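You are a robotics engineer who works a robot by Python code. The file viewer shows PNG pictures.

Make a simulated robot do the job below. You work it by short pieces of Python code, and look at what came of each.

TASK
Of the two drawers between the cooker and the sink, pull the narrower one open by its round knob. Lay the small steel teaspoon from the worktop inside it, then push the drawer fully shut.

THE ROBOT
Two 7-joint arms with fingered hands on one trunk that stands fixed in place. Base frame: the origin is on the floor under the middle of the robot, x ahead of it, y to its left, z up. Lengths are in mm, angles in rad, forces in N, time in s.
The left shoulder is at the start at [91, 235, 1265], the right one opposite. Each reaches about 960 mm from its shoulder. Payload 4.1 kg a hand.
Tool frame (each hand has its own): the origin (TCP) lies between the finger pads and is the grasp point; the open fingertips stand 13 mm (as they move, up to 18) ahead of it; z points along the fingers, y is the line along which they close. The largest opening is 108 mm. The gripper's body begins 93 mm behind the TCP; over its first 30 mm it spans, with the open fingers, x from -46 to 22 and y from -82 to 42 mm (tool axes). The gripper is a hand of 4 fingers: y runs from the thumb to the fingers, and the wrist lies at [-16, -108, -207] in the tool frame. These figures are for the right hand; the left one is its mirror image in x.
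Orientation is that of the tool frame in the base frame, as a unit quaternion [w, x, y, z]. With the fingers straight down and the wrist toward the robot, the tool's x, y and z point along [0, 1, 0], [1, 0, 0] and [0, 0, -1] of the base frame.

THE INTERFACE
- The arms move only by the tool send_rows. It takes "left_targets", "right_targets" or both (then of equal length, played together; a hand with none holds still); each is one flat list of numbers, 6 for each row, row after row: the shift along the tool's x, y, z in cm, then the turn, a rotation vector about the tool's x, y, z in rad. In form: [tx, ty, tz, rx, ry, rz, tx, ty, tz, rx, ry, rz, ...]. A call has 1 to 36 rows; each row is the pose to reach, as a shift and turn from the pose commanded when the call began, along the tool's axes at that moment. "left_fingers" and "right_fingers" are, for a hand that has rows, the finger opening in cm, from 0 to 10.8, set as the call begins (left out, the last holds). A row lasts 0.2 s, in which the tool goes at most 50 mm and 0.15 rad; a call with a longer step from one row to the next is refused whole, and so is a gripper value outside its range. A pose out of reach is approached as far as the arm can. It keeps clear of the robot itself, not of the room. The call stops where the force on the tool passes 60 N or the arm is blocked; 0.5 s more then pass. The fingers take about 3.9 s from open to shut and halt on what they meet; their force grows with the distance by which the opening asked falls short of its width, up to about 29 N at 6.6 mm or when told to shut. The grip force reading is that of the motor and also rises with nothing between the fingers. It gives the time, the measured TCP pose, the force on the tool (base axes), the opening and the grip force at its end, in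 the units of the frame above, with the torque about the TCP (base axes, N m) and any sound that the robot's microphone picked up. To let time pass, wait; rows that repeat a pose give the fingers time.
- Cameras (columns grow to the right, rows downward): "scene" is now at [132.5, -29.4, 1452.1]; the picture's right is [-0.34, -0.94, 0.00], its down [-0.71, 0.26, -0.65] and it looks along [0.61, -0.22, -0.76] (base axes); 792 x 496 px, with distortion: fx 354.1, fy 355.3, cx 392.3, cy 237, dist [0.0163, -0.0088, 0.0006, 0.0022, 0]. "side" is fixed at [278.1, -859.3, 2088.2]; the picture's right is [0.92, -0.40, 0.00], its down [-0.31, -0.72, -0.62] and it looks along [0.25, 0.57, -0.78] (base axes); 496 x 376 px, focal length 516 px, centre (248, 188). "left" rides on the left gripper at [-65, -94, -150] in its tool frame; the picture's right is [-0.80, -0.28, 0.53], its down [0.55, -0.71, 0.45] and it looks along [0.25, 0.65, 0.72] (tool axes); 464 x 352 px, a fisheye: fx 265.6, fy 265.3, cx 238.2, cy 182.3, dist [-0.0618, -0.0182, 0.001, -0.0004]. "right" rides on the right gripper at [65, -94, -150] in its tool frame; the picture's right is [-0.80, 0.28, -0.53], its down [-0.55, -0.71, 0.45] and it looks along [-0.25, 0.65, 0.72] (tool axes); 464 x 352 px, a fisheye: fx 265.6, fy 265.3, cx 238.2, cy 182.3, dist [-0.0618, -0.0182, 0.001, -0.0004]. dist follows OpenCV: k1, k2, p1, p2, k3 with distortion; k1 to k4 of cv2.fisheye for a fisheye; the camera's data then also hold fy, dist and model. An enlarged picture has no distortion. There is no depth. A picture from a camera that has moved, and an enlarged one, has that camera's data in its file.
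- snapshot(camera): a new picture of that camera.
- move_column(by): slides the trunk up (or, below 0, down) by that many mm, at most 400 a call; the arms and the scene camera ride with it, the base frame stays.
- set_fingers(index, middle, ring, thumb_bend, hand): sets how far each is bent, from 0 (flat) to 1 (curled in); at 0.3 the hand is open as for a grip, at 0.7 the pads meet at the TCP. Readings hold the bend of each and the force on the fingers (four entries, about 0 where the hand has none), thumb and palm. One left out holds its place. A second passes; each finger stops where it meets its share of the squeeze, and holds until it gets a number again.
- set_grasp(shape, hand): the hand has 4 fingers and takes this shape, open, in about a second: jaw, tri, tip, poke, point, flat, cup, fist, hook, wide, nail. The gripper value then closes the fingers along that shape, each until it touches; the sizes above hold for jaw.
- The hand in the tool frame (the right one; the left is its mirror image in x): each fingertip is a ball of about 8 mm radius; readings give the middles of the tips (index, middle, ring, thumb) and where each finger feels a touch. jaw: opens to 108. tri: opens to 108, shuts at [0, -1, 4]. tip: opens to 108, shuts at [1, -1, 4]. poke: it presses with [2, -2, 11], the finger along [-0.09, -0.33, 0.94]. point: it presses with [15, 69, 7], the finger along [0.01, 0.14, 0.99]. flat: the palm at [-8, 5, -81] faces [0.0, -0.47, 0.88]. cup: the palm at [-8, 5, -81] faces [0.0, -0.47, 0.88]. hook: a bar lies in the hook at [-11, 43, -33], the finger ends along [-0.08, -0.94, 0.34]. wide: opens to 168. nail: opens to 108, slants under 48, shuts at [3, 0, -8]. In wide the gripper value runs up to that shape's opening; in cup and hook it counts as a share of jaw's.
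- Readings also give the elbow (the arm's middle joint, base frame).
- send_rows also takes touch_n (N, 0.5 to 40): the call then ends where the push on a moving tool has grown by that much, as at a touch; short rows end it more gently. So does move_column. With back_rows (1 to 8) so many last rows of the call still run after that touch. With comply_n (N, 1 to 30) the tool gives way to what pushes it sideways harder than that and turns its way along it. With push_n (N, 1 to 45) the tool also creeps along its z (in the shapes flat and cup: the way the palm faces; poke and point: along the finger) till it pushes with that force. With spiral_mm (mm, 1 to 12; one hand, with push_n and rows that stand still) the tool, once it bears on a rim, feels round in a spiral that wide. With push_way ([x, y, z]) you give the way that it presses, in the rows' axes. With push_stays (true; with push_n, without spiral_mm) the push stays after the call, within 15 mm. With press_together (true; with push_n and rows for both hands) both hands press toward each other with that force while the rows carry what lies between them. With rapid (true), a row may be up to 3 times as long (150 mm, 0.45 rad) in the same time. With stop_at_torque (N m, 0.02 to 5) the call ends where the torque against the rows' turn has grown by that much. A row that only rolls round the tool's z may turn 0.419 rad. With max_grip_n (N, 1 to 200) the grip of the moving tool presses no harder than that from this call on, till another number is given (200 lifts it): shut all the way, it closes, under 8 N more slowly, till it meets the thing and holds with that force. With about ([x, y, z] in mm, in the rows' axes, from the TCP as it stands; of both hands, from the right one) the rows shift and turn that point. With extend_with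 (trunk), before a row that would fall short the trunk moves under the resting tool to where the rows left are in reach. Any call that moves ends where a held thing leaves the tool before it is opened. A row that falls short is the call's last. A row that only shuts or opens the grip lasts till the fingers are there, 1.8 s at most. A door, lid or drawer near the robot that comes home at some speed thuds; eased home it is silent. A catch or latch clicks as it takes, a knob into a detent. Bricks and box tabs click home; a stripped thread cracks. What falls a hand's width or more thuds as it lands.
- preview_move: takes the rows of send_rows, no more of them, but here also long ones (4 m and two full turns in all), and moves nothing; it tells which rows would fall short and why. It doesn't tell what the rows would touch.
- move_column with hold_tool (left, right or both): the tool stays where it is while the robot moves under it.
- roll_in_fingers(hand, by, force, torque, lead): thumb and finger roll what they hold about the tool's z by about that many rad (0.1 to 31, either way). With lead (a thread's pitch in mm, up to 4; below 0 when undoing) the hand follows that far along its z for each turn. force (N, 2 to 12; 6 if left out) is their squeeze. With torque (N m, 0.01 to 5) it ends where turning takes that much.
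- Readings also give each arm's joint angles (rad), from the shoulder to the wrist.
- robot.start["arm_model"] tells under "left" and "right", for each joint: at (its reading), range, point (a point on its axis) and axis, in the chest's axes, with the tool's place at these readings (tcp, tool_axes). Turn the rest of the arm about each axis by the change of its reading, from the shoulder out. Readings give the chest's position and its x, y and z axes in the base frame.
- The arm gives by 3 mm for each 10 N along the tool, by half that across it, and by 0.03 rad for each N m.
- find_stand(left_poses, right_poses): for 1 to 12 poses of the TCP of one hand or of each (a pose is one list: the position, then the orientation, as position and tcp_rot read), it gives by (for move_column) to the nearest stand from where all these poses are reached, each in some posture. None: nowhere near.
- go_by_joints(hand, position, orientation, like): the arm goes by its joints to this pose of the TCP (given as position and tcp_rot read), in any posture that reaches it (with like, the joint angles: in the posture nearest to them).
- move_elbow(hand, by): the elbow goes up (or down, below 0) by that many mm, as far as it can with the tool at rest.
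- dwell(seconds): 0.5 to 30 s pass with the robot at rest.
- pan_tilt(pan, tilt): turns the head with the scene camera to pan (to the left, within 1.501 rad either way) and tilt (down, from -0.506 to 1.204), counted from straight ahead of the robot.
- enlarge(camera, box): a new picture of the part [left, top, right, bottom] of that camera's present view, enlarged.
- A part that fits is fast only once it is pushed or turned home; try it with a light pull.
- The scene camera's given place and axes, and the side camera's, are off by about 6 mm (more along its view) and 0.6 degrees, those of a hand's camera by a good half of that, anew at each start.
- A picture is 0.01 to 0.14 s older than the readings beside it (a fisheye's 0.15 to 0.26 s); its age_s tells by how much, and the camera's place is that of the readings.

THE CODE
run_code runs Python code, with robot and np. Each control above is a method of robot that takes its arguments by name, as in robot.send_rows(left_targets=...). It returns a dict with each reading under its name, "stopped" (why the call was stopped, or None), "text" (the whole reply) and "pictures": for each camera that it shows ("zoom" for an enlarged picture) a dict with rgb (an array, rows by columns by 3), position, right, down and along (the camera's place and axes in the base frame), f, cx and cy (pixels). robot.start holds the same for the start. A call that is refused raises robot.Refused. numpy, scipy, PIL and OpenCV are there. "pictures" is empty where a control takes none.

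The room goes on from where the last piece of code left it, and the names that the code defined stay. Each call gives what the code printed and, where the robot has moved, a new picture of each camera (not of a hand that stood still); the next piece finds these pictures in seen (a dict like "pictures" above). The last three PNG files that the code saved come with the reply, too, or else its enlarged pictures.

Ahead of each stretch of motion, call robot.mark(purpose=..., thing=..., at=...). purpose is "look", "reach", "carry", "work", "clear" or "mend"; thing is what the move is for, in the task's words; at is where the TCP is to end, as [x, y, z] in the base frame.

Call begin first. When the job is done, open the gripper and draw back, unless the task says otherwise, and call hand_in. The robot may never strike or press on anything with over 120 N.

Request:
begin()

```text
The code runs in /workdir/runs/start0.
time: 0.0
left_position: [683.0, 111.1, 1153.8]
left_tcp_rot: [-0.002, 0.708, 0.707, 0.0]
left_force: [0.5, 0.1, 0.2]
left_moment: [0.01, 0.01, -0.01]
left_width: 107.4
left_finger_force: 0.0
left_shape: jaw
left_bend: [0.3, 0.3, 0.3, 0.3]
left_finger forces: [0.1, 0.0, 0.1, 0.0, 0.0, 0.0]
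left_fingertips: [[-8.5, 61.1, 3.7], [10.5, 61.4, 4.2], [28.5, 62.1, 0.6], [7.1, -61.4, 2.3]]
left_joint angles: [1.307, 0.827, -0.948, 1.965, 0.96, -1.649, 1.276]
left_elbow: [427.7, 418.5, 1245.3]
right_position: [575.9, -351.5, 1141.2]
right_tcp_rot: [0.0, 0.707, 0.707, -0.001]
right_force: [0.6, 0.2, 0.5]
right_moment: [-0.02, 0.0, -0.02]
right_width: 107.7
right_finger_force: 0.0
right_shape: jaw
right_bend: [0.3, 0.3, 0.3, 0.3]
right_finger forces: [0.0, 0.0, 0.0, 0.0, 0.0, 0.1]
right_fingertips: [[9.2, 61.1, 3.9], [-10.1, 61.4, 4.4], [-27.7, 62.3, -0.1], [-6.9, -61.6, 1.6]]
right_joint angles: [0.71, 1.372, -0.407, 2.297, 1.131, -1.482, 0.998]
right_elbow: [234.3, -591.3, 1229.0]
trunk travel left (down, up): [-757.0, 183.0]
chest position: [4.9, -1.6, 1249.4]
chest axes: [[1.0, -0.0002, -0.0041], [0.0002, 1.0, 0.001], [0.0041, -0.001, 1.0]]
head pan, tilt: [-0.349, 0.859]
at 0 s; pictures: scene, right, left, side
```

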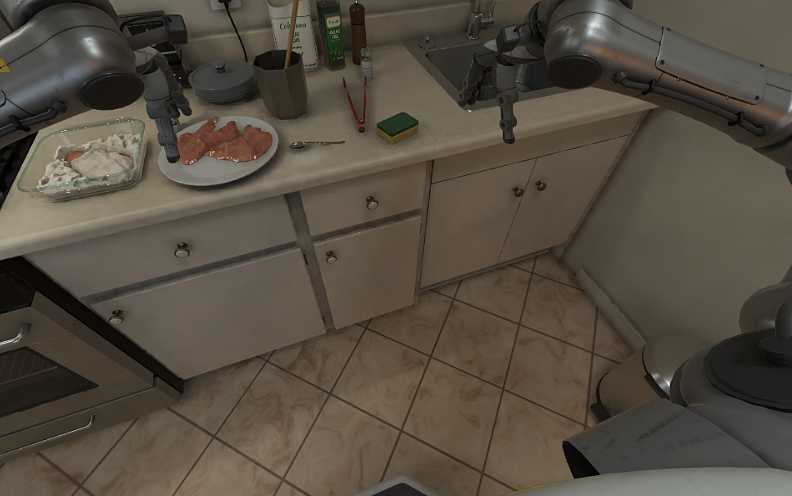

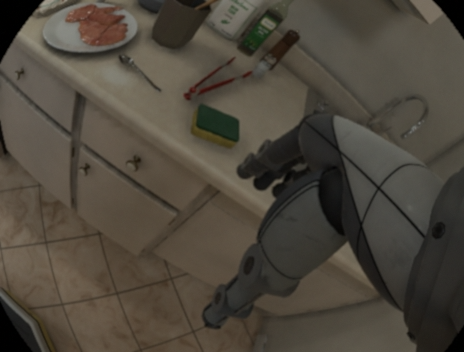

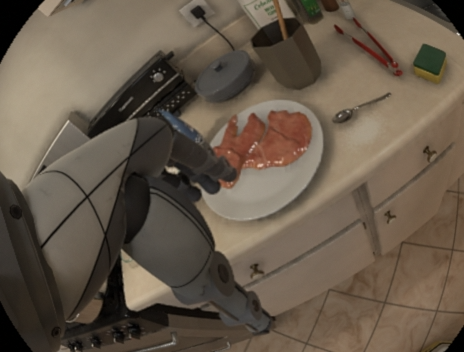

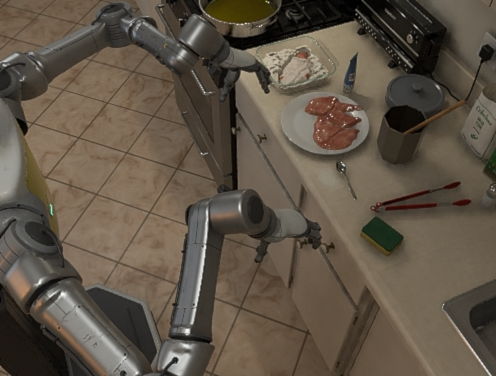

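```python
import json, cv2
from PIL import Image
print(robot.start.keys())
for k,p in robot.start['pictures'].items():
    print(k,{a:(b if a!='rgb' else b.shape) for a,b in p.items()})
print(robot.start['arm_model'])
z1=robot.enlarge(camera='scene',box=[270,110,430,230])
z2=robot.enlarge(camera='side',box=[270,140,430,320])
for z in (z1,z2):
    print(z['text']); print({a:(b if a!='rgb' else b.shape) for a,b in z['pictures']['zoom'].items()})
```

```text
dict_keys(['stopped', 'text', 'time', 'left_position', 'left_tcp_rot', 'left_force', 'left_moment', 'left_width', 'left_finger_force', 'left_shape', 'left_bend', 'left_finger forces', 'left_fingertips', 'left_joint angles', 'left_elbow', 'right_position', 'right_tcp_rot', 'right_force', 'right_moment', 'right_width', 'right_finger_force', 'right_shape', 'right_bend', 'right_finger forces', 'right_fingertips', 'right_joint angles', 'right_elbow', 'trunk travel left (down, up)', 'chest position', 'chest axes', 'head pan, tilt', 'pictures', 'arm_model'])
scene {'position': array([ 132.5,  -29.4, 1452.1]), 'right': array([-3.428e-01, -9.394e-01,  5.000e-04]), 'down': array([-0.7139,  0.2602, -0.6501]), 'along': array([ 0.6106, -0.2232, -0.7599]), 'f': 354.1, 'cx': 392.3, 'cy': 237.0, 'fy': 355.3, 'dist': array([ 0.0163, -0.0088,  0.0006,  0.0022,  0.    ]), 'model': 'radial', 'age_s': 0.033, 'rgb': (496, 792, 3)}
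right {'position': array([ 483.3, -285.3, 1291.2]), 'right': array([ 0.2836, -0.7982,  0.5315]), 'down': array([-0.7064, -0.5486, -0.4471]), 'along': array([ 0.6485, -0.2487, -0.7195]), 'f': 265.6, 'cx': 238.2, 'cy': 182.3, 'fy': 265.3, 'dist': array([-0.0618, -0.0182,  0.001 , -0.0004]), 'model': 'fisheye', 'age_s': 0.226, 'rgb': (352, 464, 3)}
left {'position': array([ 588.5,   45.9, 1306.1]), 'right': array([-0.2852, -0.7965, -0.5331]), 'down': array([-0.7052,  0.551 , -0.4462]), 'along': array([ 0.6491,  0.2487, -0.7188]), 'f': 265.6, 'cx': 238.2, 'cy': 182.3, 'fy': 265.3, 'dist': array([-0.0618, -0.0182,  0.001 , -0.0004]), 'model': 'fisheye', 'age_s': 0.237, 'rgb': (352, 464, 3)}
side {'position': array([ 278.1, -859.3, 2088.2]), 'right': array([ 0.9186, -0.3953,  0.    ]), 'down': array([-0.3099, -0.7202, -0.6207]), 'along': array([ 0.2454,  0.5701, -0.784 ]), 'f': 516.5, 'cx': 248.0, 'cy': 188.0, 'age_s': 0.022, 'rgb': (376, 496, 3)}
{'left': {'at': [1.30673, 0.82659, -0.94754, 1.96489, 0.96028, -1.64881, 1.27531], 'range': [[-1.15192, 2.96706], [-0.40143, 2.56563], [-2.56563, 2.56563], [0.03491, 2.51327], [-2.86234, 2.86234], [-2.00713, 2.00713], [-3.00197, 3.00197]], 'point': [[64.9, 166.9, 0.4], [85.8, 235.8, 15.8], [181.7, 298.6, 8.4], [422.7, 419.7, -1.5], [472.9, 325.1, 24.7], [563.5, 130.0, 116.2], [596.9, 130.0, 72.5]], 'axis': [[0.0012, -0.9556, -0.2946], [0.2572, -0.2844, 0.9236], [-0.8348, -0.5468, 0.0641], [0.0753, -0.2287, -0.9706], [-0.1829, 0.9537, -0.2389], [-0.76, -0.2913, -0.5809], [-0.6075, 0.0009, 0.7943]], 'slides': [False, False, False, False, False, False, False], 'tcp': [673.2, 113.6, -89.9], 'tool_axes': [[0.0005, 1.0, -0.0007], [1.0, -0.0005, 0.0071], [0.0071, -0.0007, -1.0]]}, 'right': {'at': [0.70948, 1.37148, -0.40719, 2.29685, 1.1308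, -1.48248, 0.9985], 'range': [[-1.15192, 2.96706], [-0.40143, 2.56563], [-2.56563, 2.56563], [0.03491, 2.51327], [-2.86234, 2.86234], [-2.00713, 2.00713], [-3.00197, 3.00197]], 'point': [[64.9, -164.4, 0.7], [79.0, -236.4, 5.9], [114.9, -345.1, -3.9], [227.7, -589.9, -18.4], [305.3, -517.8, 12.3], [457.0, -365.0, 103.2], [490.5, -365.1, 59.5]], 'axis': [[-0.0012, -0.955, 0.2965], [-0.7561, -0.1931, -0.6253], [0.3123, -0.9461, -0.0854], [-0.2287, -0.1622, 0.9599], [0.4821, 0.8378, 0.2564], [0.6678, -0.5408, 0.5115], [0.6074, -0.0012, -0.7944]], 'slides': [False, False, False, False, False, False, False], 'tcp': [566.7, -349.1, -103.1], 'tool_axes': [[0.0, 1.0, -0.0015], [1.0, 0.0, 0.0071], [0.0071, -0.0015, -1.0]]}}
4.17 times; it has an f, cx and cy of its own
{'position': array([ 132.5,  -29.4, 1452.1]), 'right': array([-3.428e-01, -9.394e-01,  5.000e-04]), 'down': array([-0.7139,  0.2602, -0.6501]), 'along': array([ 0.6106, -0.2232, -0.7599]), 'f': 1477.1, 'cx': 572.4, 'cy': 527.2, 'age_s': 0.033, 'rgb': (498, 792, 3)}
2.09 times; it has an f, cx and cy of its own
{'position': array([ 278.1, -859.3, 2088.2]), 'right': array([ 0.9186, -0.3953,  0.    ]), 'down': array([-0.3099, -0.7202, -0.6207]), 'along': array([ 0.2454,  0.5701, -0.784 ]), 'f': 1079.0, 'cx': 34.9, 'cy': 100.3, 'age_s': 0.022, 'rgb': (376, 496, 3)}
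at 0 s; pictures: 002_zoom.png, 003_zoom.png
```

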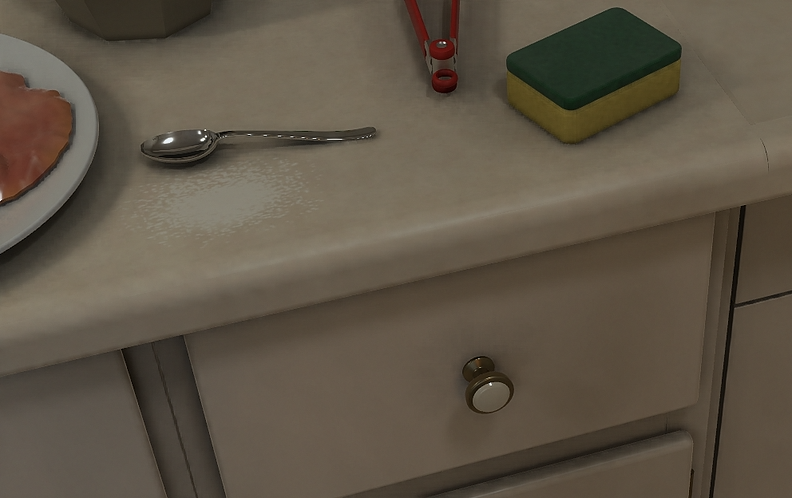

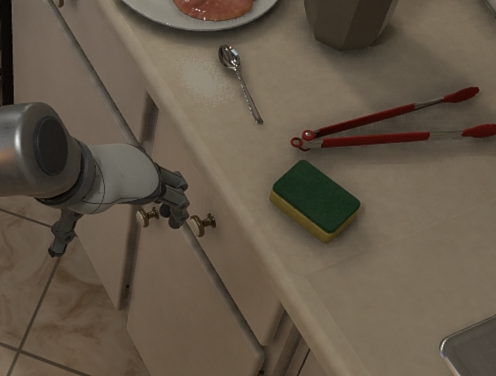

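```python
from scipy.spatial.transform import Rotation as Rot
def ray(p,u,v):
    f=p['f'];fy=p.get('fy',f)
    K=np.array([[f,0,p['cx']],[0,fy,p['cy']],[0,0,1.]])
    pt=np.array([[[u,v]]],float)
    if p.get('model')=='fisheye': n=cv2.fisheye.undistortPoints(pt,K,np.array(p['dist'],float))[0,0]
    elif p.get('model')=='radial': n=cv2.undistortPoints(pt,K,np.array(p['dist'],float))[0,0]
    else: n=np.array([(u-p['cx'])/f,(v-p['cy'])/fy])
    d=n[0]*np.array(p['right'])+n[1]*np.array(p['down'])+np.array(p['along'])
    return np.array(p['position'],float),d/np.linalg.norm(d)
def proj(p,X):
    X=np.atleast_2d(np.array(X,float))-p['position']
    c=np.stack([X@p['right'],X@p['down'],X@p['along']],1)
    f=p['f'];fy=p.get('fy',f)
    K=np.array([[f,0,p['cx']],[0,fy,p['cy']],[0,0,1.]])
    if p.get('model')=='fisheye': return cv2.fisheye.projectPoints(c[None],np.zeros(3),np.zeros(3),K,np.array(p['dist'],float))[0][0]
    d=np.array(p['dist'],float) if p.get('model')=='radial' else np.zeros(5)
    return cv2.projectPoints(c,np.zeros(3),np.zeros(3),K,d)[0][:,0]
def tri(*rs):
    A=np.zeros((3,3));b=np.zeros(3)
    for o,d in rs:
        M=np.eye(3)-np.outer(d,d);A+=M;b+=M@o
    X=np.linalg.solve(A,b)
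    return X,[round(float(np.linalg.norm(np.cross(X-o,d))),1) for o,d in rs]
def onz(r,z): o,d=r; return o+d*(z-o[2])/d[2]
def onx(r,x): o,d=r; return o+d*(x-o[0])/d[0]
np.set_printoptions(precision=3,suppress=True)
def zoom(cam,box,name=None):
    z=robot.enlarge(camera=cam,box=box)['pictures']['zoom']
    if name: Image.fromarray(z['rgb']).save(name)
    return z
Zs=z1['pictures']['zoom'];Zd=z2['pictures']['zoom']
Zl=zoom('left',[320,70,460,176],'a.png')
Zr=zoom('right',[75,45,245,185],'b.png')
Zd2=zoom('side',[290,150,420,260],'c.png')
```

```text
at 0 s; pictures: a.png, b.png, c.png
```

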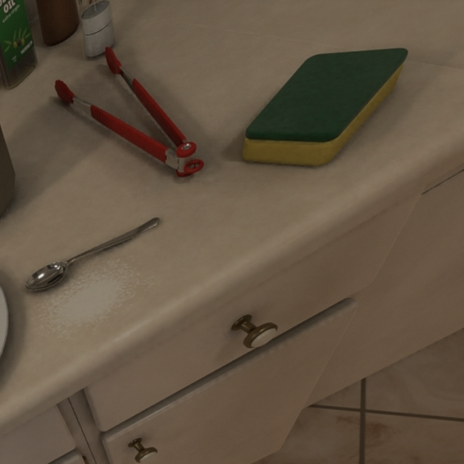

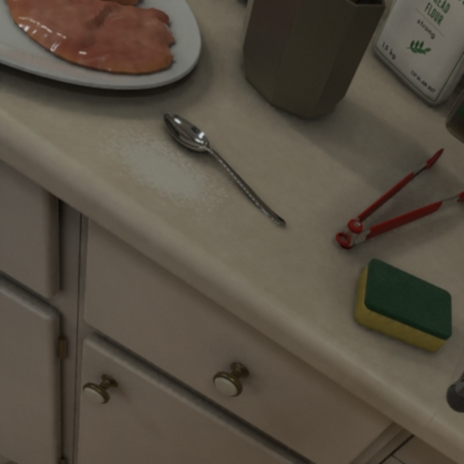

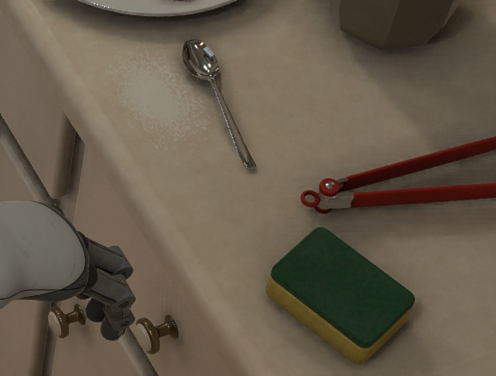

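```python
print('handle end',tri(ray(Zs,376,130),ray(Zl,159,220),ray(Zr,285,224),ray(Zd2,253,170)))
print('bowl tip',tri(ray(Zs,140,148),ray(Zl,26,288),ray(Zr,165,114),ray(Zd2,189,40)))
print('neck',tri(ray(Zs,218,135),ray(Zl,68,263),ray(Zr,208,148),ray(Zd2,212,80)))
print('knob face',tri(ray(Zs,491,397),ray(Zl,263,338),ray(Zr,225,386),ray(Zd2,142,337)))
print('knob base',tri(ray(Zs,478,369),ray(Zl,241,322),ray(Zr,240,370),ray(Zd2,172,326)))
print('tong ring',tri(ray(Zs,444,78),ray(Zl,193,166),ray(Zr,343,240),ray(Zd2,310,198)))
print('tong pivot',tri(ray(Zs,441,44),ray(Zl,186,147),ray(Zr,355,224),ray(Zd2,329,186)))
print('drawer BL',tri(ray(Zl,101,433),ray(Zr,84,322)))
print('drawer BR',tri(ray(Zl,374,284),ray(Zs,697,403)))
print('low knob',tri(ray(Zl,148,457),ray(Zr,93,395),ray(Zd2,54,323)))
S=robot.start['pictures']
for k in S: Image.fromarray(S[k]['rgb']).resize((S[k]['rgb'].shape[1]*2,S[k]['rgb'].shape[0]*2),Image.LANCZOS).save(f's_{k}.png')
Zs2=zoom('scene',[260,140,460,270],'a.png')
Zs3=zoom('scene',[280,125,360,175],'b.png')
Zs4=zoom('scene',[340,180,404,220],'c.png')
```

```text
handle end (array([ 898.136, -179.46 ,  927.626]), [3.4, 4.1, 0.6, 6.7])
bowl tip (array([916.366, -40.868, 935.107]), [3.0, 3.2, 0.7, 6.8])
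neck (array([910.937, -87.821, 936.862]), [2.5, 4.0, 0.4, 6.2])
knob face (array([ 794.46 , -213.229,  785.896]), [4.0, 3.3, 0.8, 6.7])
knob base (array([ 822.999, -213.931,  785.209]), [4.0, 3.6, 0.7, 7.5])
tong ring (array([ 918.452, -230.526,  940.709]), [3.4, 2.8, 1.5, 7.2])
tong pivot (array([ 931.03 , -233.127,  955.695]), [3.0, 2.7, 1.2, 6.0])
drawer BL (array([825.754, -36.979, 688.913]), [2.3, 2.3])
drawer BR (array([ 815.915, -374.506,  700.574]), [0.5, 0.5])
low knob (array([793.423, -76.142, 611.497]), [5.0, 1.8, 5.9])
at 0 s; pictures: a.png, b.png, c.png
```

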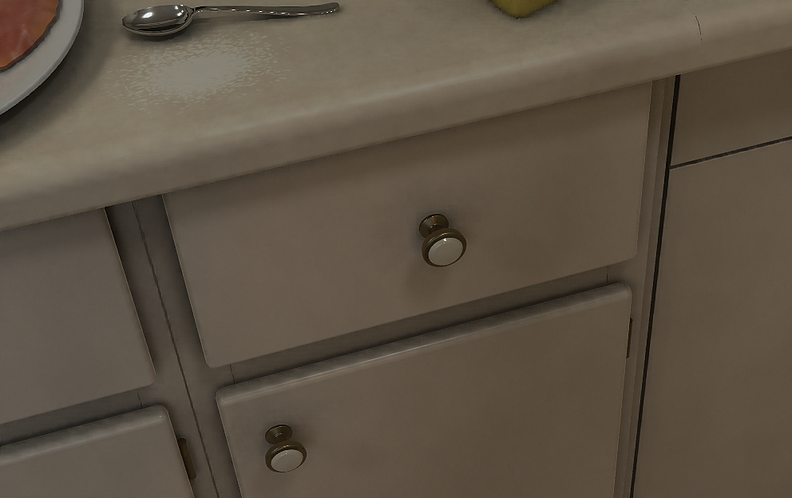

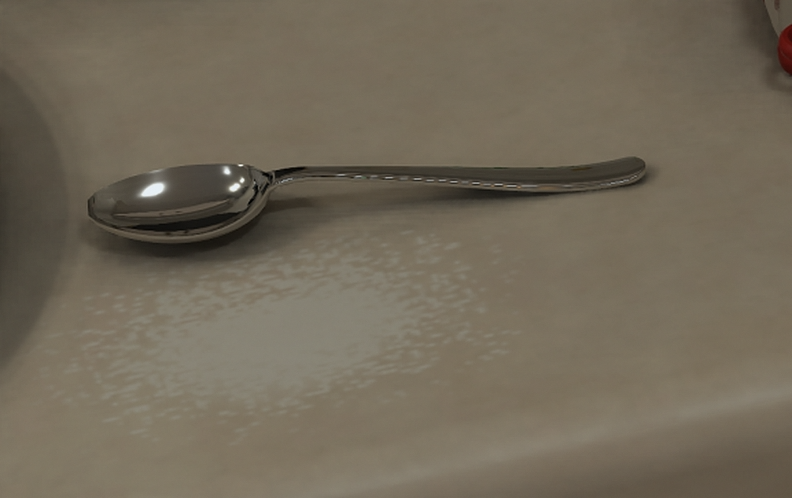

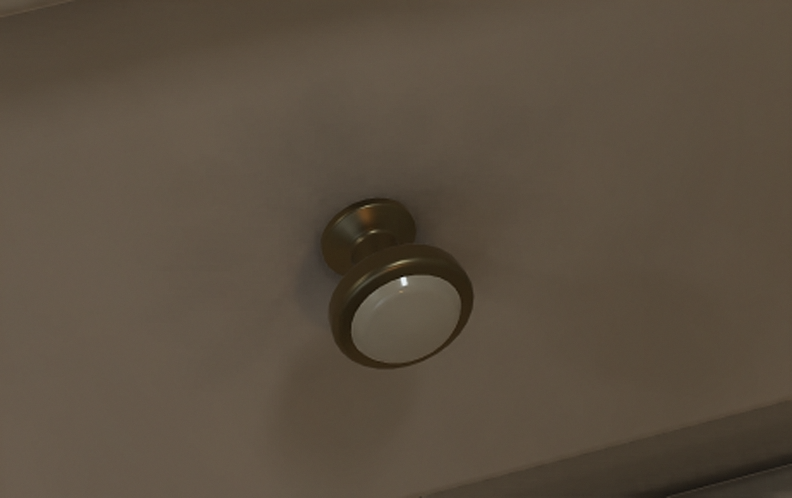

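```python
print(Zs4['f'], 145/Zs4['f']*np.linalg.norm(np.array([797,-213,786])-Zs4['position']))
# horizontal edges -> cabinet yaw
for nm,a,b,z in [('drawer bottom',(212,367),(634,259),692),('door top',(222,386),(622,283),665),('worktop underside',(0,231),(790,49),885)]:
    A=onz(ray(Zs2,*a),z);B=onz(ray(Zs2,*b),z);print(nm,A,B,np.degrees(np.arctan2((B-A)[0],-(B-A)[1])))
print('wide knob',tri(ray(S['scene'],182,252),ray(S['left'],257,273),ray(S['side'],258,138)))
def Rq(q): return Rot.from_quat([q[1],q[2],q[3],q[0]])
def qR(R): x,y,z,w=R.as_quat(); return [float(w),float(x),float(y),float(z)]
DOWN=Rot.from_matrix(np.array([[0,1,0],[1,0,0],[0,0,-1.]]).T)
def ori(lean=0,yaw=0,roll=0):
    return Rot.from_euler('z',yaw,degrees=True)*Rot.from_euler('y',-lean,degrees=True)*DOWN*Rot.from_euler('z',roll,degrees=True)
print(ori(90).as_matrix())
for lean in (0,4,8,12,20):
    P=[907,-110,928]+qR(ori(lean,-7.5))
    print(lean,'R',robot.find_stand(right_poses=[P])['text'],'| L',robot.find_stand(left_poses=[P])['text'])
for roll in (0,45,90,-45,-90):
    P=[[803,-213,786]+qR(ori(90,0,roll)),[520,-213,786]+qR(ori(90,0,roll))]
    print(roll,ori(90,0,roll).as_matrix()[:,1],'R',robot.find_stand(right_poses=P)['text'],'| L',robot.find_stand(left_poses=P)['text'])
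```

```text
4376.2 31.762799350877803
drawer bottom [825.2   -40.834 692.   ] [ 822.527 -377.144  692.   ] -0.45544679606923777
door top [828.525 -44.454 665.   ] [ 825.144 -369.641  665.   ] -0.5957284478054553
worktop underside [799.645  59.653 885.   ] [ 798.803 -470.04   885.   ] -0.09113797744619236
wide knob (array([798.485, 265.051, 790.823]), [6.0, 1.7, 7.2])
[[ 0.  0.  1.]
 [ 1.  0.  0.]
 [ 0.  1. -0.]]
0 R by: None | L by: None
4 R by: None | L by: None
8 R by: None | L by: None
12 R by: -100.0 | L by: None
20 R by: -100.0 | L by: None
0 [0. 0. 1.] R by: -300.0 | L by: -500.0
45 [ 0.    -0.707  0.707] R by: -300.0 | L by: -500.0
90 [ 0. -1.  0.] R by: -300.0 | L by: -400.0
-45 [0.    0.707 0.707] R by: -300.0 | L by: None
-90 [0. 1. 0.] R by: -200.0 | L by: None
at 0 s; pictures: scene, side
```

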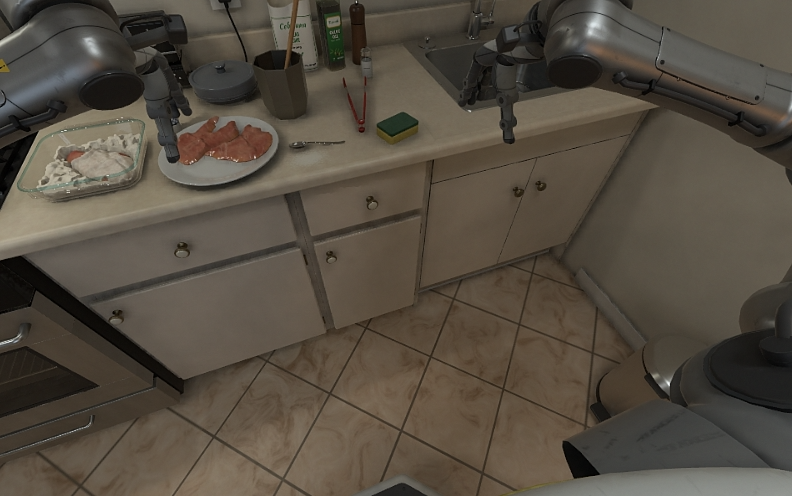

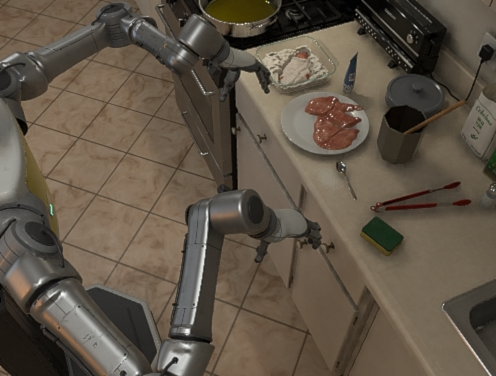

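```python
from scipy.optimize import least_squares
AM=robot.start['arm_model']
CH0=np.array(robot.start['chest position']);CA=np.array(robot.start['chest axes']).T
def fk(q,h='right',dz=0,chest=None,ca=None):
    m=AM[h];R=np.eye(3);t=np.zeros(3);pts=[]
    for i in range(7):
        p=np.array(m['point'][i]);a=np.array(m['axis'][i]);pts.append(R@p+t)
        Ri=Rot.from_rotvec(a/np.linalg.norm(a)*(q[i]-m['at'][i])).as_matrix()
        t=t+R@(p-Ri@p);R=R@Ri
    c=(CH0 if chest is None else np.array(chest))+[0,0,dz];A=CA if ca is None else ca
    return A@(R@np.array(m['tcp'])+t)+c, A@R@np.array(m['tool_axes']).T, np.array(pts)@A.T+c
def ik(P,Rr,q0,h='right',dz=0,w=2.):
    rg=np.array(AM[h]['range']);q0=np.clip(q0,rg[:,0]+.03,rg[:,1]-.03)
    def f(q):
        p,R,_=fk(q,h,dz)
        return np.r_[p-P,300*(Rot.from_matrix(R)*Rr.inv()).as_rotvec(),w*(q-q0)]
    s=least_squares(f,q0,bounds=(rg[:,0]+.02,rg[:,1]-.02))
    return s.x,np.linalg.norm(s.fun[:6])
q0=np.array(robot.start['right_joint angles'])
print(fk(q0)[0])
for dz in (-100,-150,-200,-250,-300):
    for lean in (6,10,14,18):
        q,e=ik(np.array([902,-110,930]),ori(lean,-7.5),q0,dz=dz);print('spoon',dz,lean,q,round(e,1),fk(q,dz=dz)[2][3])
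    for lean,roll in ((90,0),(75,0),(90,45),(90,90),(65,90),(90,-45),(90,-90)):
        q,e=ik(np.array([800,-213,788]),ori(lean,0,roll),q0,dz=dz);print('knob',dz,lean,roll,q,round(e,1),fk(q,dz=dz)[2][3])
```

```text
[ 571.164 -350.692 1144.052]
spoon -100 6 [ 1.32   0.373 -1.031  0.881  0.669 -1.116  0.974] 0.1 [ 466.664 -259.396 1089.493]
spoon -100 10 [ 1.277  0.397 -1.027  0.963  0.566 -1.104  1.041] 0.1 [ 462.608 -272.986 1076.357]
spoon -100 14 [ 1.238  0.413 -1.023  1.026  0.463 -1.089  1.103] 0.1 [ 458.168 -283.394 1063.793]
spoon -100 18 [ 1.202  0.424 -1.02   1.073  0.359 -1.071  1.16 ] 0.1 [ 453.461 -291.472 1051.603]
knob -100 90 0 [ 0.859  0.392 -1.752  0.481 -1.156 -1.504  2.982] 0.6 [ 373.261 -316.986  914.229]
knob -100 75 0 [ 0.93   0.599 -1.778  0.93  -1.026 -1.346  2.755] 0.1 [ 383.902 -384.539  963.591]
knob -100 90 45 [ 0.538  0.263 -0.692  0.882 -1.564 -1.195  2.982] 47.1 [ 297.285 -299.128  840.943]
knob -100 90 90 [ 0.42  -0.168  0.048  1.127 -1.568 -0.758  2.982] 57.8 [ 247.125 -163.701  814.506]
knob -100 65 90 [ 0.674  0.318 -0.881  1.173 -0.516 -1.419  2.982] 0.1 [ 338.187 -306.368  874.914]
knob -100 90 -45 [ 1.064  0.561 -2.191  0.715 -1.189 -1.424  2.444] 0.1 [ 409.002 -365.827  992.199]
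knob -100 90 -90 [ 1.24   0.733 -2.196  1.012 -1.432 -0.982  1.819] 0.1 [ 423.066 -406.368 1076.445]
spoon -150 6 [ 1.381  0.398 -1.009  0.905  0.714 -1.182  0.946] 0.1 [ 471.052 -261.503 1066.336]
spoon -150 10 [ 1.339  0.423 -1.006  0.993  0.618 -1.169  1.011] 0.1 [ 467.792 -275.669 1053.271]
spoon -150 14 [ 1.3    0.441 -1.003  1.061  0.521 -1.154  1.069] 0.1 [ 464.114 -286.695 1040.763]
spoon -150 18 [ 1.263  0.453 -1.001  1.114  0.423 -1.136  1.123] 0.1 [ 460.135 -295.387 1028.524]
knob -150 90 0 [ 0.984  0.532 -1.907  0.792 -0.995 -1.584  2.862] 0.1 [ 398.107 -357.728  917.328]
knob -150 75 0 [ 0.927  0.697 -1.633  1.108 -1.082 -1.287  2.625] 0.1 [ 378.07  -416.214  932.288]
knob -150 90 45 [ 0.559  0.292 -0.685  0.939 -1.561 -1.191  2.982] 23.6 [ 304.965 -308.729  798.427]
knob -150 90 90 [ 0.446 -0.161  0.026  1.165 -1.566 -0.796  2.982] 35.2 [ 255.773 -164.262  768.782]
knob -150 65 90 [ 0.746  0.406 -0.956  1.318 -0.387 -1.539  2.959] 0.1 [ 358.082 -331.659  852.252]
knob -150 90 -45 [ 1.113  0.693 -2.043  0.926 -1.302 -1.352  2.341] 0.1 [ 409.925 -402.683  980.861]
knob -150 90 -90 [ 1.283  0.845 -2.085  1.156 -1.488 -0.883  1.768] 0.1 [ 413.859 -435.19  1059.396]
spoon -200 6 [ 1.451  0.413 -0.993  0.897  0.764 -1.235  0.91 ] 0.1 [ 474.099 -258.61  1045.572]
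spoon -200 10 [ 1.408  0.441 -0.989  0.993  0.673 -1.223  0.976] 0.1 [ 471.764 -274.031 1032.351]
spoon -200 14 [ 1.369  0.461 -0.987  1.069  0.581 -1.208  1.033] 0.1 [ 468.926 -286.081 1019.783]
spoon -200 18 [ 1.332  0.476 -0.985  1.13   0.488 -1.19   1.086] 0.1 [ 465.745 -295.674 1007.483]
knob -200 90 0 [ 1.004  0.645 -1.765  0.988 -1.095 -1.532  2.738] 0.1 [ 397.604 -392.803  893.689]
knob -200 75 0 [ 0.915  0.773 -1.499  1.253 -1.103 -1.216  2.504] 0.1 [ 369.875 -440.402  895.755]
knob -200 90 45 [ 0.61   0.357 -0.765  0.996 -1.471 -1.23   2.982] 1.4 [ 320.736 -327.418  765.67 ]
knob -200 90 90 [ 0.48  -0.149  0.003  1.195 -1.558 -0.835  2.982] 13.1 [ 267.12  -166.098  724.556]
knob -200 65 90 [ 0.777  0.427 -0.905  1.415 -0.362 -1.608  2.865] 0.1 [ 367.351 -337.211  814.809]
knob -200 90 -45 [ 1.142  0.805 -1.914  1.089 -1.375 -1.259  2.265] 0.1 [ 402.901 -433.795  960.683]
knob -200 90 -90 [ 1.316  0.943 -1.98   1.274 -1.528 -0.775  1.736] 0.1 [ 400.873 -459.858 1036.689]
spoon -250 6 [ 1.531  0.416 -0.983  0.854  0.818 -1.275  0.866] 0.1 [ 475.236 -250.365 1027.219]
spoon -250 10 [ 1.485  0.449 -0.977  0.965  0.73  -1.265  0.934] 0.1 [ 474.059 -267.948 1013.456]
spoon -250 14 [ 1.445  0.473 -0.974  1.051  0.642 -1.251  0.993] 0.1 [ 472.185 -281.552 1000.65 ]
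spoon -250 18 [ 1.407  0.491 -0.972  1.12   0.553 -1.234  1.046] 0.1 [ 469.883 -292.409  988.241]
knob -250 90 0 [ 1.012  0.734 -1.641  1.142 -1.152 -1.461  2.633] 0.1 [ 392.794 -420.247  864.191]
knob -250 75 0 [ 0.897  0.827 -1.365  1.374 -1.096 -1.14   2.384] 0.1 [ 361.47  -458.205  854.877]
knob -250 90 45 [ 0.869  0.582 -1.321  1.184 -0.934 -1.544  2.982] 0.1 [ 378.829 -381.238  803.663]
knob -250 90 90 [ 0.557  0.107 -0.386  1.268 -1.181 -1.15   2.982] 0.3 [ 303.589 -246.336  689.572]
knob -250 65 90 [ 0.821  0.445 -0.862  1.493 -0.328 -1.676  2.784] 0.1 [ 379.502 -340.512  781.186]
knob -250 90 -45 [ 0.418  0.399 -0.366  1.482  0.323  0.294 -0.678] 0.1 [ 260.808 -364.133  687.204]
knob -250 90 -90 [ 0.559  0.752 -0.69   1.563 -0.015  0.014 -0.629] 0.1 [ 289.121 -465.842  773.081]
spoon -300 6 [ 1.624  0.405 -0.984  0.767  0.879 -1.299  0.807] 0.1 [ 473.544 -235.235 1011.85 ]
spoon -300 10 [ 1.572  0.447 -0.971  0.902  0.789 -1.295  0.883] 0.1 [ 474.081 -256.699  996.713]
spoon -300 14 [ 1.528  0.476 -0.965  1.004  0.704 -1.283  0.945] 0.1 [ 473.423 -272.706  983.301]
spoon -300 18 [ 1.488  0.498 -0.962  1.084  0.618 -1.267  1.001] 0.1 [ 472.138 -285.333  970.59 ]
knob -300 90 0 [ 1.015  0.805 -1.525  1.268 -1.179 -1.381  2.538] 0.1 [ 386.554 -441.613  830.772]
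knob -300 75 0 [ 0.876  0.862 -1.229  1.474 -1.065 -1.06   2.258] 0.1 [ 354.264 -470.035  809.764]
knob -300 90 45 [ 0.909  0.64  -1.29   1.308 -0.897 -1.546  2.885] 0.1 [ 385.021 -397.214  775.718]
knob -300 90 90 [ 0.681  0.31  -0.653  1.39  -0.882 -1.396  2.982] 0.1 [ 344.02  -306.834  680.452]
knob -300 65 90 [ 0.878  0.463 -0.827  1.553 -0.286 -1.742  2.713] 0.1 [ 393.661 -342.158  751.62 ]
knob -300 90 -45 [ 0.441  0.402 -0.316  1.571  0.251  0.174 -0.596] 0.1 [ 269.328 -365.042  642.615]
knob -300 90 -90 [ 0.626  0.833 -0.722  1.634 -0.02  -0.051 -0.523] 0.1 [ 301.177 -484.558  755.652]
at 0 s; pictures: none, as the robot has not moved
```

```python
from scipy.interpolate import CubicSpline, PchipInterpolator
from scipy.spatial.transform import Slerp
last=robot.start
def cur(r=None):
    r=r or last
    return np.array(r['right_position'],float),Rq(r['right_tcp_rot'])
def to_rows(poses,base=None):
    P0,R0=base or cur();o=[]
    for P,R in poses: o+=list(R0.inv().apply(np.array(P)-P0)/10)+list((R0.inv()*R).as_rotvec())
    return [float(x) for x in o]
def path(wps,vmax=40,wmax=0.13,base=None,ease=True):
    P0,R0=base or cur()
    Ps=np.array([P0]+[np.array(w[0],float) for w in wps]);Rs=[R0]+[w[1] for w in wps]
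    d=[max(np.linalg.norm(Ps[i+1]-Ps[i])/vmax,(Rs[i].inv()*Rs[i+1]).magnitude()/wmax,1e-3) for i in range(len(wps))]
    s=np.r_[0,np.cumsum(d)];sp=PchipInterpolator(s,Ps);sl=Slerp(s,Rot.concatenate(Rs))
    n=max(1,int(np.ceil(s[-1])))
    while True:
        v=np.array([min(1,(i+.6)/2.5,(n-i-.4)/2.5) for i in range(n)]) if ease else np.ones(n)
        t=np.minimum(np.cumsum(v)/v.sum()*s[-1],s[-1])
        po=[(sp(x),sl(x)) for x in t];a=[(P0,R0)]+po
        if all(np.linalg.norm(a[i+1][0]-a[i][0])<=min(vmax*1.15,49) and (a[i][1].inv()*a[i+1][1]).magnitude()<=min(wmax*1.1,.147) for i in range(n)): return po
        n+=1
def show(r):
    global last
    last=r
    print('stopped:',r['stopped'])
    print('\n'.join(l for l in r['text'].split('\n') if not l.startswith('left_') and not l.startswith('chest axes') and not l.startswith('head')))
    return r
robot.mark(purpose='reach',thing='round knob of the narrower drawer',at=[803,-213,786])
r=show(robot.move_column(by=-210))
print(r['left_position'])
RK=ori(90,0,-25)
po=path([([735,-213,786],RK)])
print(len(po))
print(robot.preview_move(right_targets=to_rows(po+[([805,-213,786],RK),([650,-213,786],RK),([500,-213,786],RK)]))['text'])
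for lean in (0,4,8,12):
    print(lean,robot.preview_move(right_targets=to_rows([([850,-130,1000],ori(lean,-7.5)),([907,-110,960],ori(lean,-7.5)),([907,-110,920],ori(lean,-7.5))]))['text'])
```

```text
stopped: None
time: 3.3
right_position: [576.0, -351.4, 931.3]
right_tcp_rot: [-0.001, 0.707, 0.707, 0.0]
right_force: [-0.1, -0.3, -0.8]
right_moment: [0.03, 0.06, -0.04]
right_width: 107.7
right_finger_force: 0.0
right_shape: jaw
right_bend: [0.3, 0.3, 0.3, 0.3]
right_finger forces: [0.1, 0.0, 0.0, 0.0, 0.1, 0.0]
right_fingertips: [[9.2, 61.1, 3.9], [-10.1, 61.4, 4.4], [-27.7, 62.3, -0.1], [-6.9, -61.6, 1.6]]
right_joint angles: [0.712, 1.372, -0.408, 2.295, 1.133, -1.482, 0.998]
right_elbow: [235.1, -593.5, 1020.0]
trunk travel left (down, up): [-547.0, 393.0]
chest position: [4.6, -1.0, 1038.2]
[682.0, 111.1, 945.5]
14
every row is in reach
right fingertips at the last pose, as now bent (base frame): [[503.0, -178.0, 838.0], [503.0, -195.0, 847.0], [499.0, -211.0, 854.0], [501.0, -244.0, 734.0]]
0 every row is in reach
right fingertips at the last pose, as now bent (base frame): [[967.0, -108.0, 917.0], [966.0, -127.0, 917.0], [964.0, -145.0, 921.0], [844.0, -108.0, 919.0]]
4 every row is in reach
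right fingertips at the last pose, as now bent (base frame): [[967.0, -108.0, 921.0], [966.0, -127.0, 921.0], [963.0, -145.0, 925.0], [845.0, -108.0, 914.0]]
8 every row is in reach
right fingertips at the last pose, as now bent (base frame): [[967.0, -108.0, 925.0], [966.0, -127.0, 926.0], [963.0, -145.0, 930.0], [845.0, -108.0, 910.0]]
12 every row is in reach
right fingertips at the last pose, as now bent (base frame): [[967.0, -108.0, 930.0], [965.0, -127.0, 930.0], [962.0, -145.0, 934.0], [846.0, -108.0, 906.0]]
at 3 s; pictures: scene, right, left, side
```

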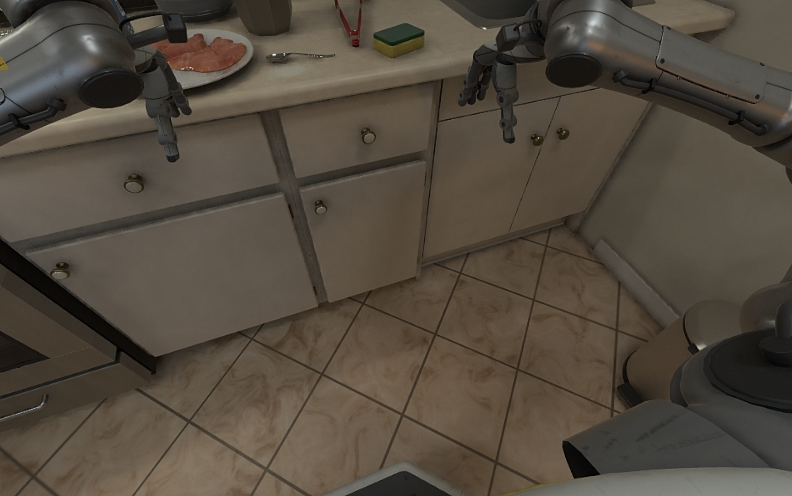

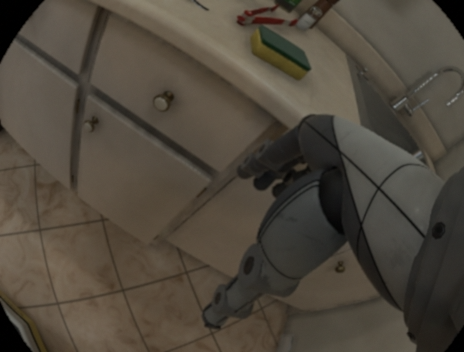

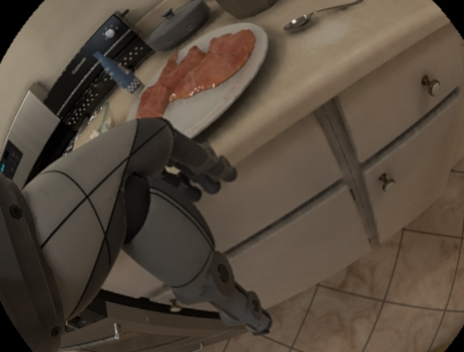

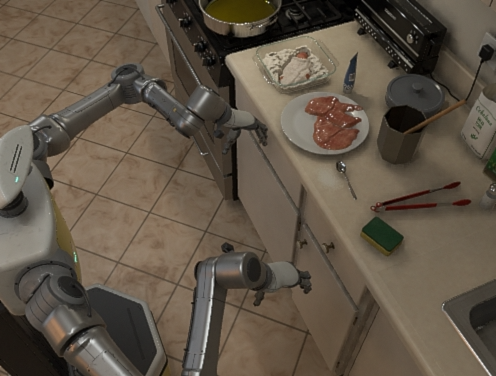

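```python
S1=dict(seen)
Zr2=zoom('right',[120,60,210,140],'a.png')
Zl2=zoom('left',[275,0,455,120],'b.png')
Zs5=zoom('scene',[250,35,450,165],'c.png')
for z in (Zr2,Zl2,Zs5): print(proj(z,[[794.5,-213.2,786],[823,-213.9,785.2],[898.1,-179.5,927.6],[916.4,-40.9,935.1]]))
```

```text
[[ 238.149  271.647]
 [ 275.092  237.678]
 [ 432.093 -239.984]
 [  85.778 -617.564]]
[[215.648 377.267]
 [195.152 369.464]
 [125.031 262.161]
 [ 12.963 339.13 ]]
[[465.518 386.777]
 [452.268 361.744]
 [335.126  69.407]
 [ 66.321  78.897]]
at 3 s; pictures: a.png, b.png, c.png
```

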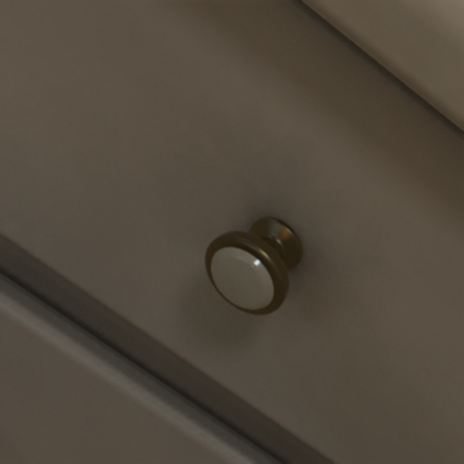

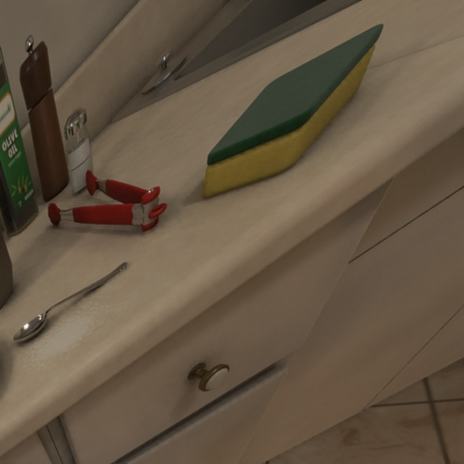

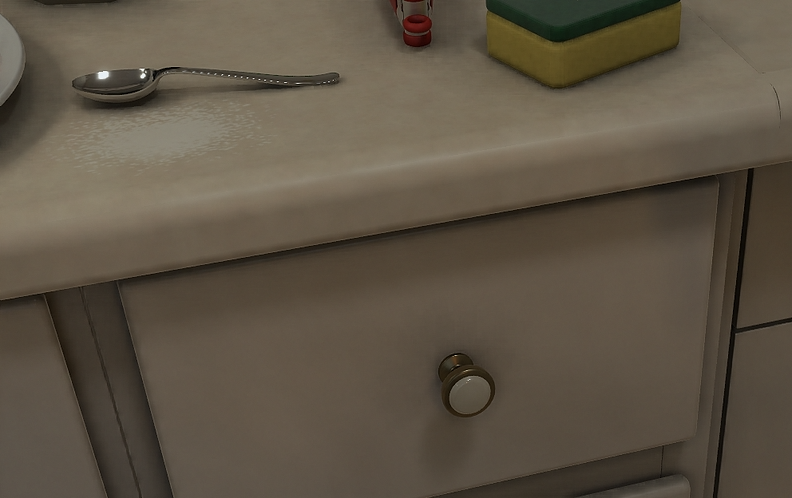

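```python
print('knob face',tri(ray(Zs,491,397),ray(Zl,263,338),ray(Zr,225,386),ray(Zr2,242,278),ray(Zl2,217,379),ray(Zs5,470,395)))
print('knob base',tri(ray(Zs,478,369),ray(Zl,241,322),ray(Zr,240,370),ray(Zr2,277,243),ray(Zl2,196,371),ray(Zs5,456,368)))
print('hand cams only',tri(ray(Zl,263,338),ray(Zr,225,386),ray(Zr2,242,278),ray(Zl2,217,379)))
print('drawer top',onx(ray(Zs5,118,284),823),onx(ray(Zs5,717,182),823),onx(ray(Zs5,696,437),823))
robot.mark(purpose='reach',thing='round knob of the narrower drawer',at=[803,-213,783])
r=robot.set_grasp(shape='tri',hand='right');last=r
po=path([([748,-213,783],RK)])
r=show(robot.send_rows(right_targets=to_rows(po),right_fingers=5.6))
```

```text
knob face (array([ 793.767, -214.708,  782.727]), [1.2, 1.5, 3.2, 1.9, 0.3, 2.0])
knob base (array([ 821.986, -215.151,  782.581]), [1.3, 1.6, 2.4, 1.4, 0.5, 1.2])
hand cams only (array([ 793.464, -214.266,  784.569]), [1.9, 2.3, 1.4, 1.2])
drawer top [823.    -38.301 869.357] [ 823.    -377.914  866.653] [ 823.    -379.347  691.453]
stopped: None
time: 7.9
right_position: [748.6, -210.9, 783.5]
right_tcp_rot: [0.596, 0.378, 0.597, 0.38]
right_force: [-0.4, 0.2, -0.4]
right_moment: [0.01, -0.06, -0.04]
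right_width: 54.9
right_finger_force: 0.1
right_shape: tri
right_bend: [0.49, 0.5, 0.95, 0.51]
right_finger forces: [0.0, 0.0, 0.0, 0.1, 0.1, 0.0]
right_fingertips: [[8.9, 34.7, 5.0], [-10.1, 35.3, 4.2], [-27.3, -8.0, -59.3], [-3.4, -36.6, 2.6]]
right_joint angles: [0.504, 0.698, -0.763, 1.279, -2.072, -0.86, 2.402]
right_elbow: [271.6, -453.3, 785.7]
right joints allow a turn about the tool's z of: [2.443, -5.061]
trunk travel left (down, up): [-547.0, 393.0]
chest position: [3.9, -0.9, 1041.1]
at 8 s; pictures: scene, right, side
```

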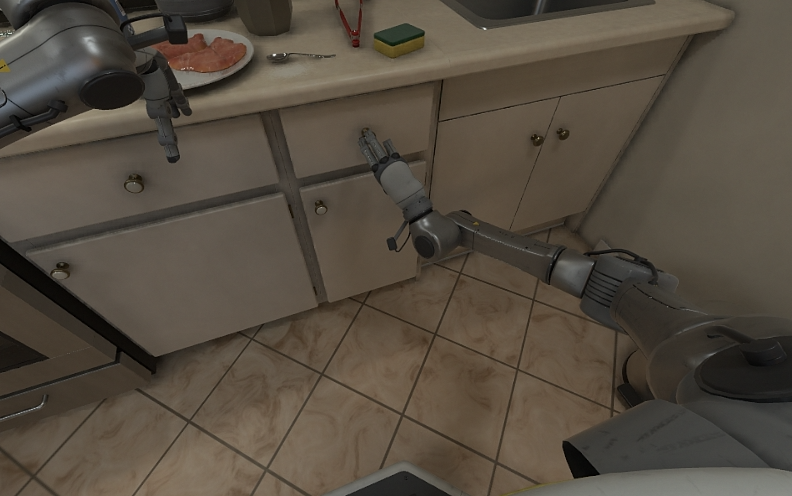

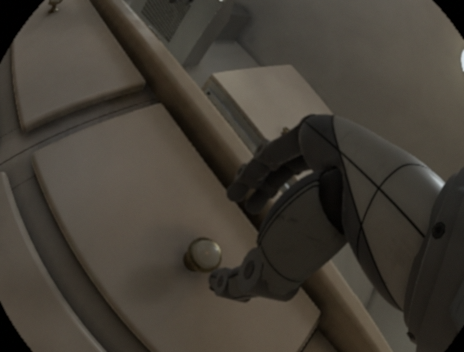

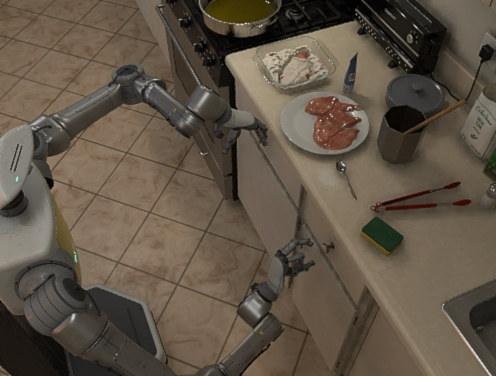

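```python
def tips(r=None):
    r=r or last;P,R=cur(r);return P+R.apply(np.array(r['right_fingertips']))
def overlay(z,pts,name,rad=None):
    im=np.ascontiguousarray(z['rgb']).copy()
    im=(255*(im/255.)**0.7).astype(np.uint8)
    im=cv2.resize(im,None,fx=2,fy=2,interpolation=cv2.INTER_CUBIC)
    for X,u in zip(pts,proj(z,pts)):
        c=(int(u[0]*2),int(u[1]*2))
        cv2.circle(im,c,2,(255,0,0),-1)
        if rad: cv2.circle(im,c,int(2*rad*z['f']/((np.array(X)-z['position'])@z['along'])),(0,255,0),1)
    Image.fromarray(im).save(name)
Zr3=zoom('right',[160,180,280,300])
overlay(Zr3,list(tips())+[[793.7,-214.5,783.5],[822,-215,783.5]],'a.png',8)
Zd3=zoom('side',[270,215,350,285])
overlay(Zd3,list(tips())+[[793.7,-214.5,783.5],[822,-215,783.5]],'b.png',8)
```

```text
at 8 s; pictures: a.png, b.png
```

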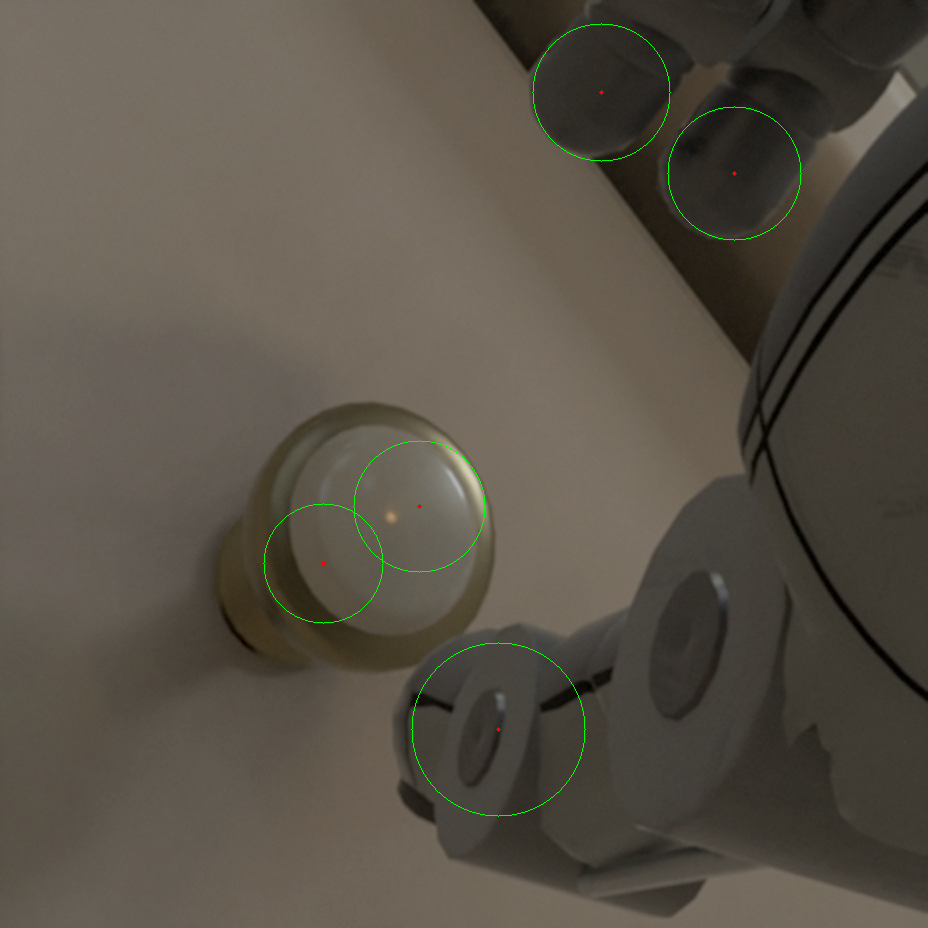

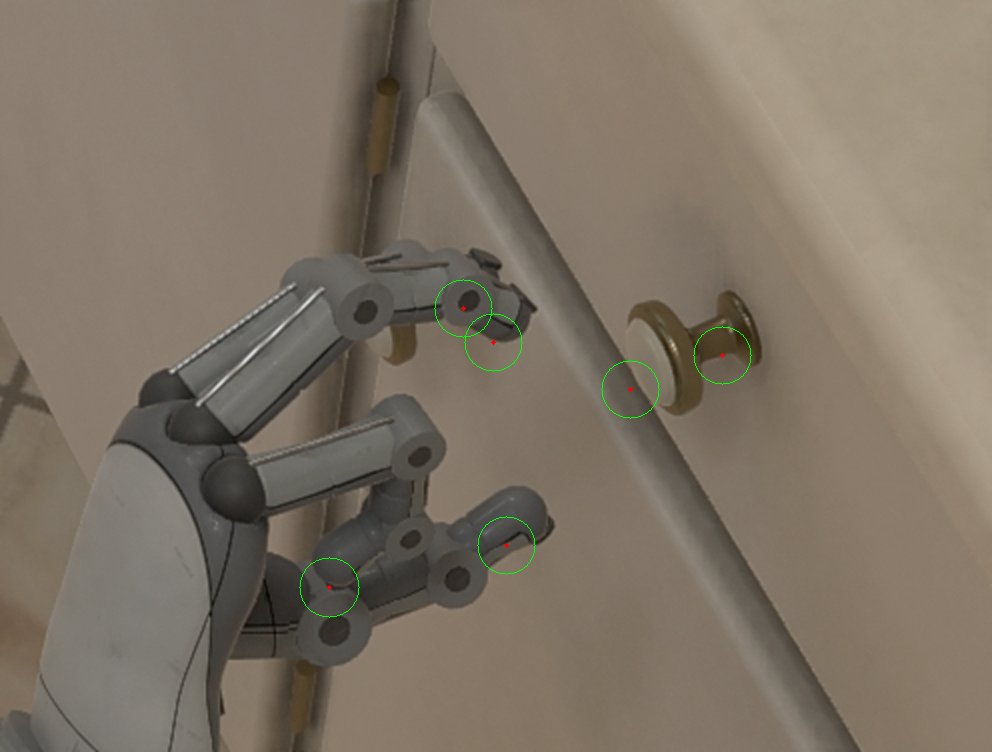

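```python
a=ray(Zr3,(385+4)/2,(530+2)/2); b=ray(Zd3,(651-13)/2,(362+30)/2)
print(tri(a,b)); print(tri(a,b,ray(Zr2,242,278),ray(Zl2,217,379),ray(Zs5,470,395)))
a=ray(Zr3,(369+4)/2,(537+2)/2); b=ray(Zd3,(665-13)/2,(358+30)/2)
K,_=tri(a,b);print('head centre',K,_)
print('base',onz(ray(Zd3,(741-13)/2,(327+30)/2),K[2]))
print('diam',270/2/Zr3['f']*((K-Zr3['position'])@Zr3['along']))
```

```text
(array([ 796.757, -214.593,  779.975]), [0.1, 0.1])
(array([ 796.   , -215.299,  780.522]), [1.1, 0.6, 1.9, 1.6, 1.5])
head centre [ 800.942 -214.651  779.88 ] [0.2, 0.2]
base [ 824.918 -214.355  779.88 ]
diam 32.94172765125859
at 8 s; pictures: none, as the robot has not moved
```

```python
robot.mark(purpose='reach',thing='round knob of the narrower drawer',at=[806,-214.7,780])
po=path([([780,-214.5,780.3],RK),([806,-214.7,780],RK)],vmax=14)
r=show(robot.send_rows(right_targets=to_rows(po)))
if r['stopped'] is None and np.linalg.norm(r['right_force'])<4:
    r=show(robot.send_rows(right_targets=[0]*6,right_fingers=0))
```

```text
stopped: None
time: 10.2
right_position: [805.3, -214.9, 781.0]
right_tcp_rot: [0.597, 0.379, 0.598, 0.378]
right_force: [-0.3, 0.3, 0.0]
right_moment: [0.01, -0.01, 0.03]
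right_width: 54.9
right_finger_force: 0.0
right_shape: tri
right_bend: [0.49, 0.5, 0.95, 0.51]
right_finger forces: [0.0, 0.0, 0.1, 0.1, 0.0, 0.1]
right_fingertips: [[8.9, 34.7, 5.0], [-10.1, 35.3, 4.2], [-27.3, -8.0, -59.3], [-3.4, -36.6, 2.6]]
right_joint angles: [0.637, 0.646, -0.803, 1.052, -2.114, -0.887, 2.532]
right_elbow: [318.0, -423.1, 805.9]
right joints allow a turn about the tool's z of: [1.222, -5.061]
trunk travel left (down, up): [-547.0, 393.0]
chest position: [4.2, -0.8, 1041.1]
stopped: None
time: 12.6
right_position: [807.0, -216.7, 778.6]
right_tcp_rot: [0.596, 0.38, 0.596, 0.38]
right_force: [1.0, -1.3, 0.4]
right_mean force: [1.17, 0.15, 0.14]
right_moment: [-0.02, -0.22, -0.02]
right_width: 17.2
right_finger_force: 28.8
right_shape: tri
right_bend: [0.68, 0.69, 0.99, 0.63]
right_finger forces: [12.1, 13.9, 0.0, 0.0, 23.7, 0.0]
right_fingertips: [[10.0, 12.4, 3.4], [-9.4, 12.4, 1.8], [-27.4, -7.0, -65.7], [0.8, -14.3, 1.4]]
right_touch: [[8.7, 15.3, -6.4], [-4.8, 8.9, 7.9], -, [1.4, -12.7, -6.4]]
right_joint angles: [0.639, 0.642, -0.805, 1.04, -2.115, -0.895, 2.539]
right_elbow: [318.4, -425.8, 806.2]
right joints allow a turn about the tool's z of: [1.222, -5.061]
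trunk travel left (down, up): [-547.0, 393.0]
chest position: [4.5, 0.0, 1040.8]
at 13 s; pictures: scene, right, side
```

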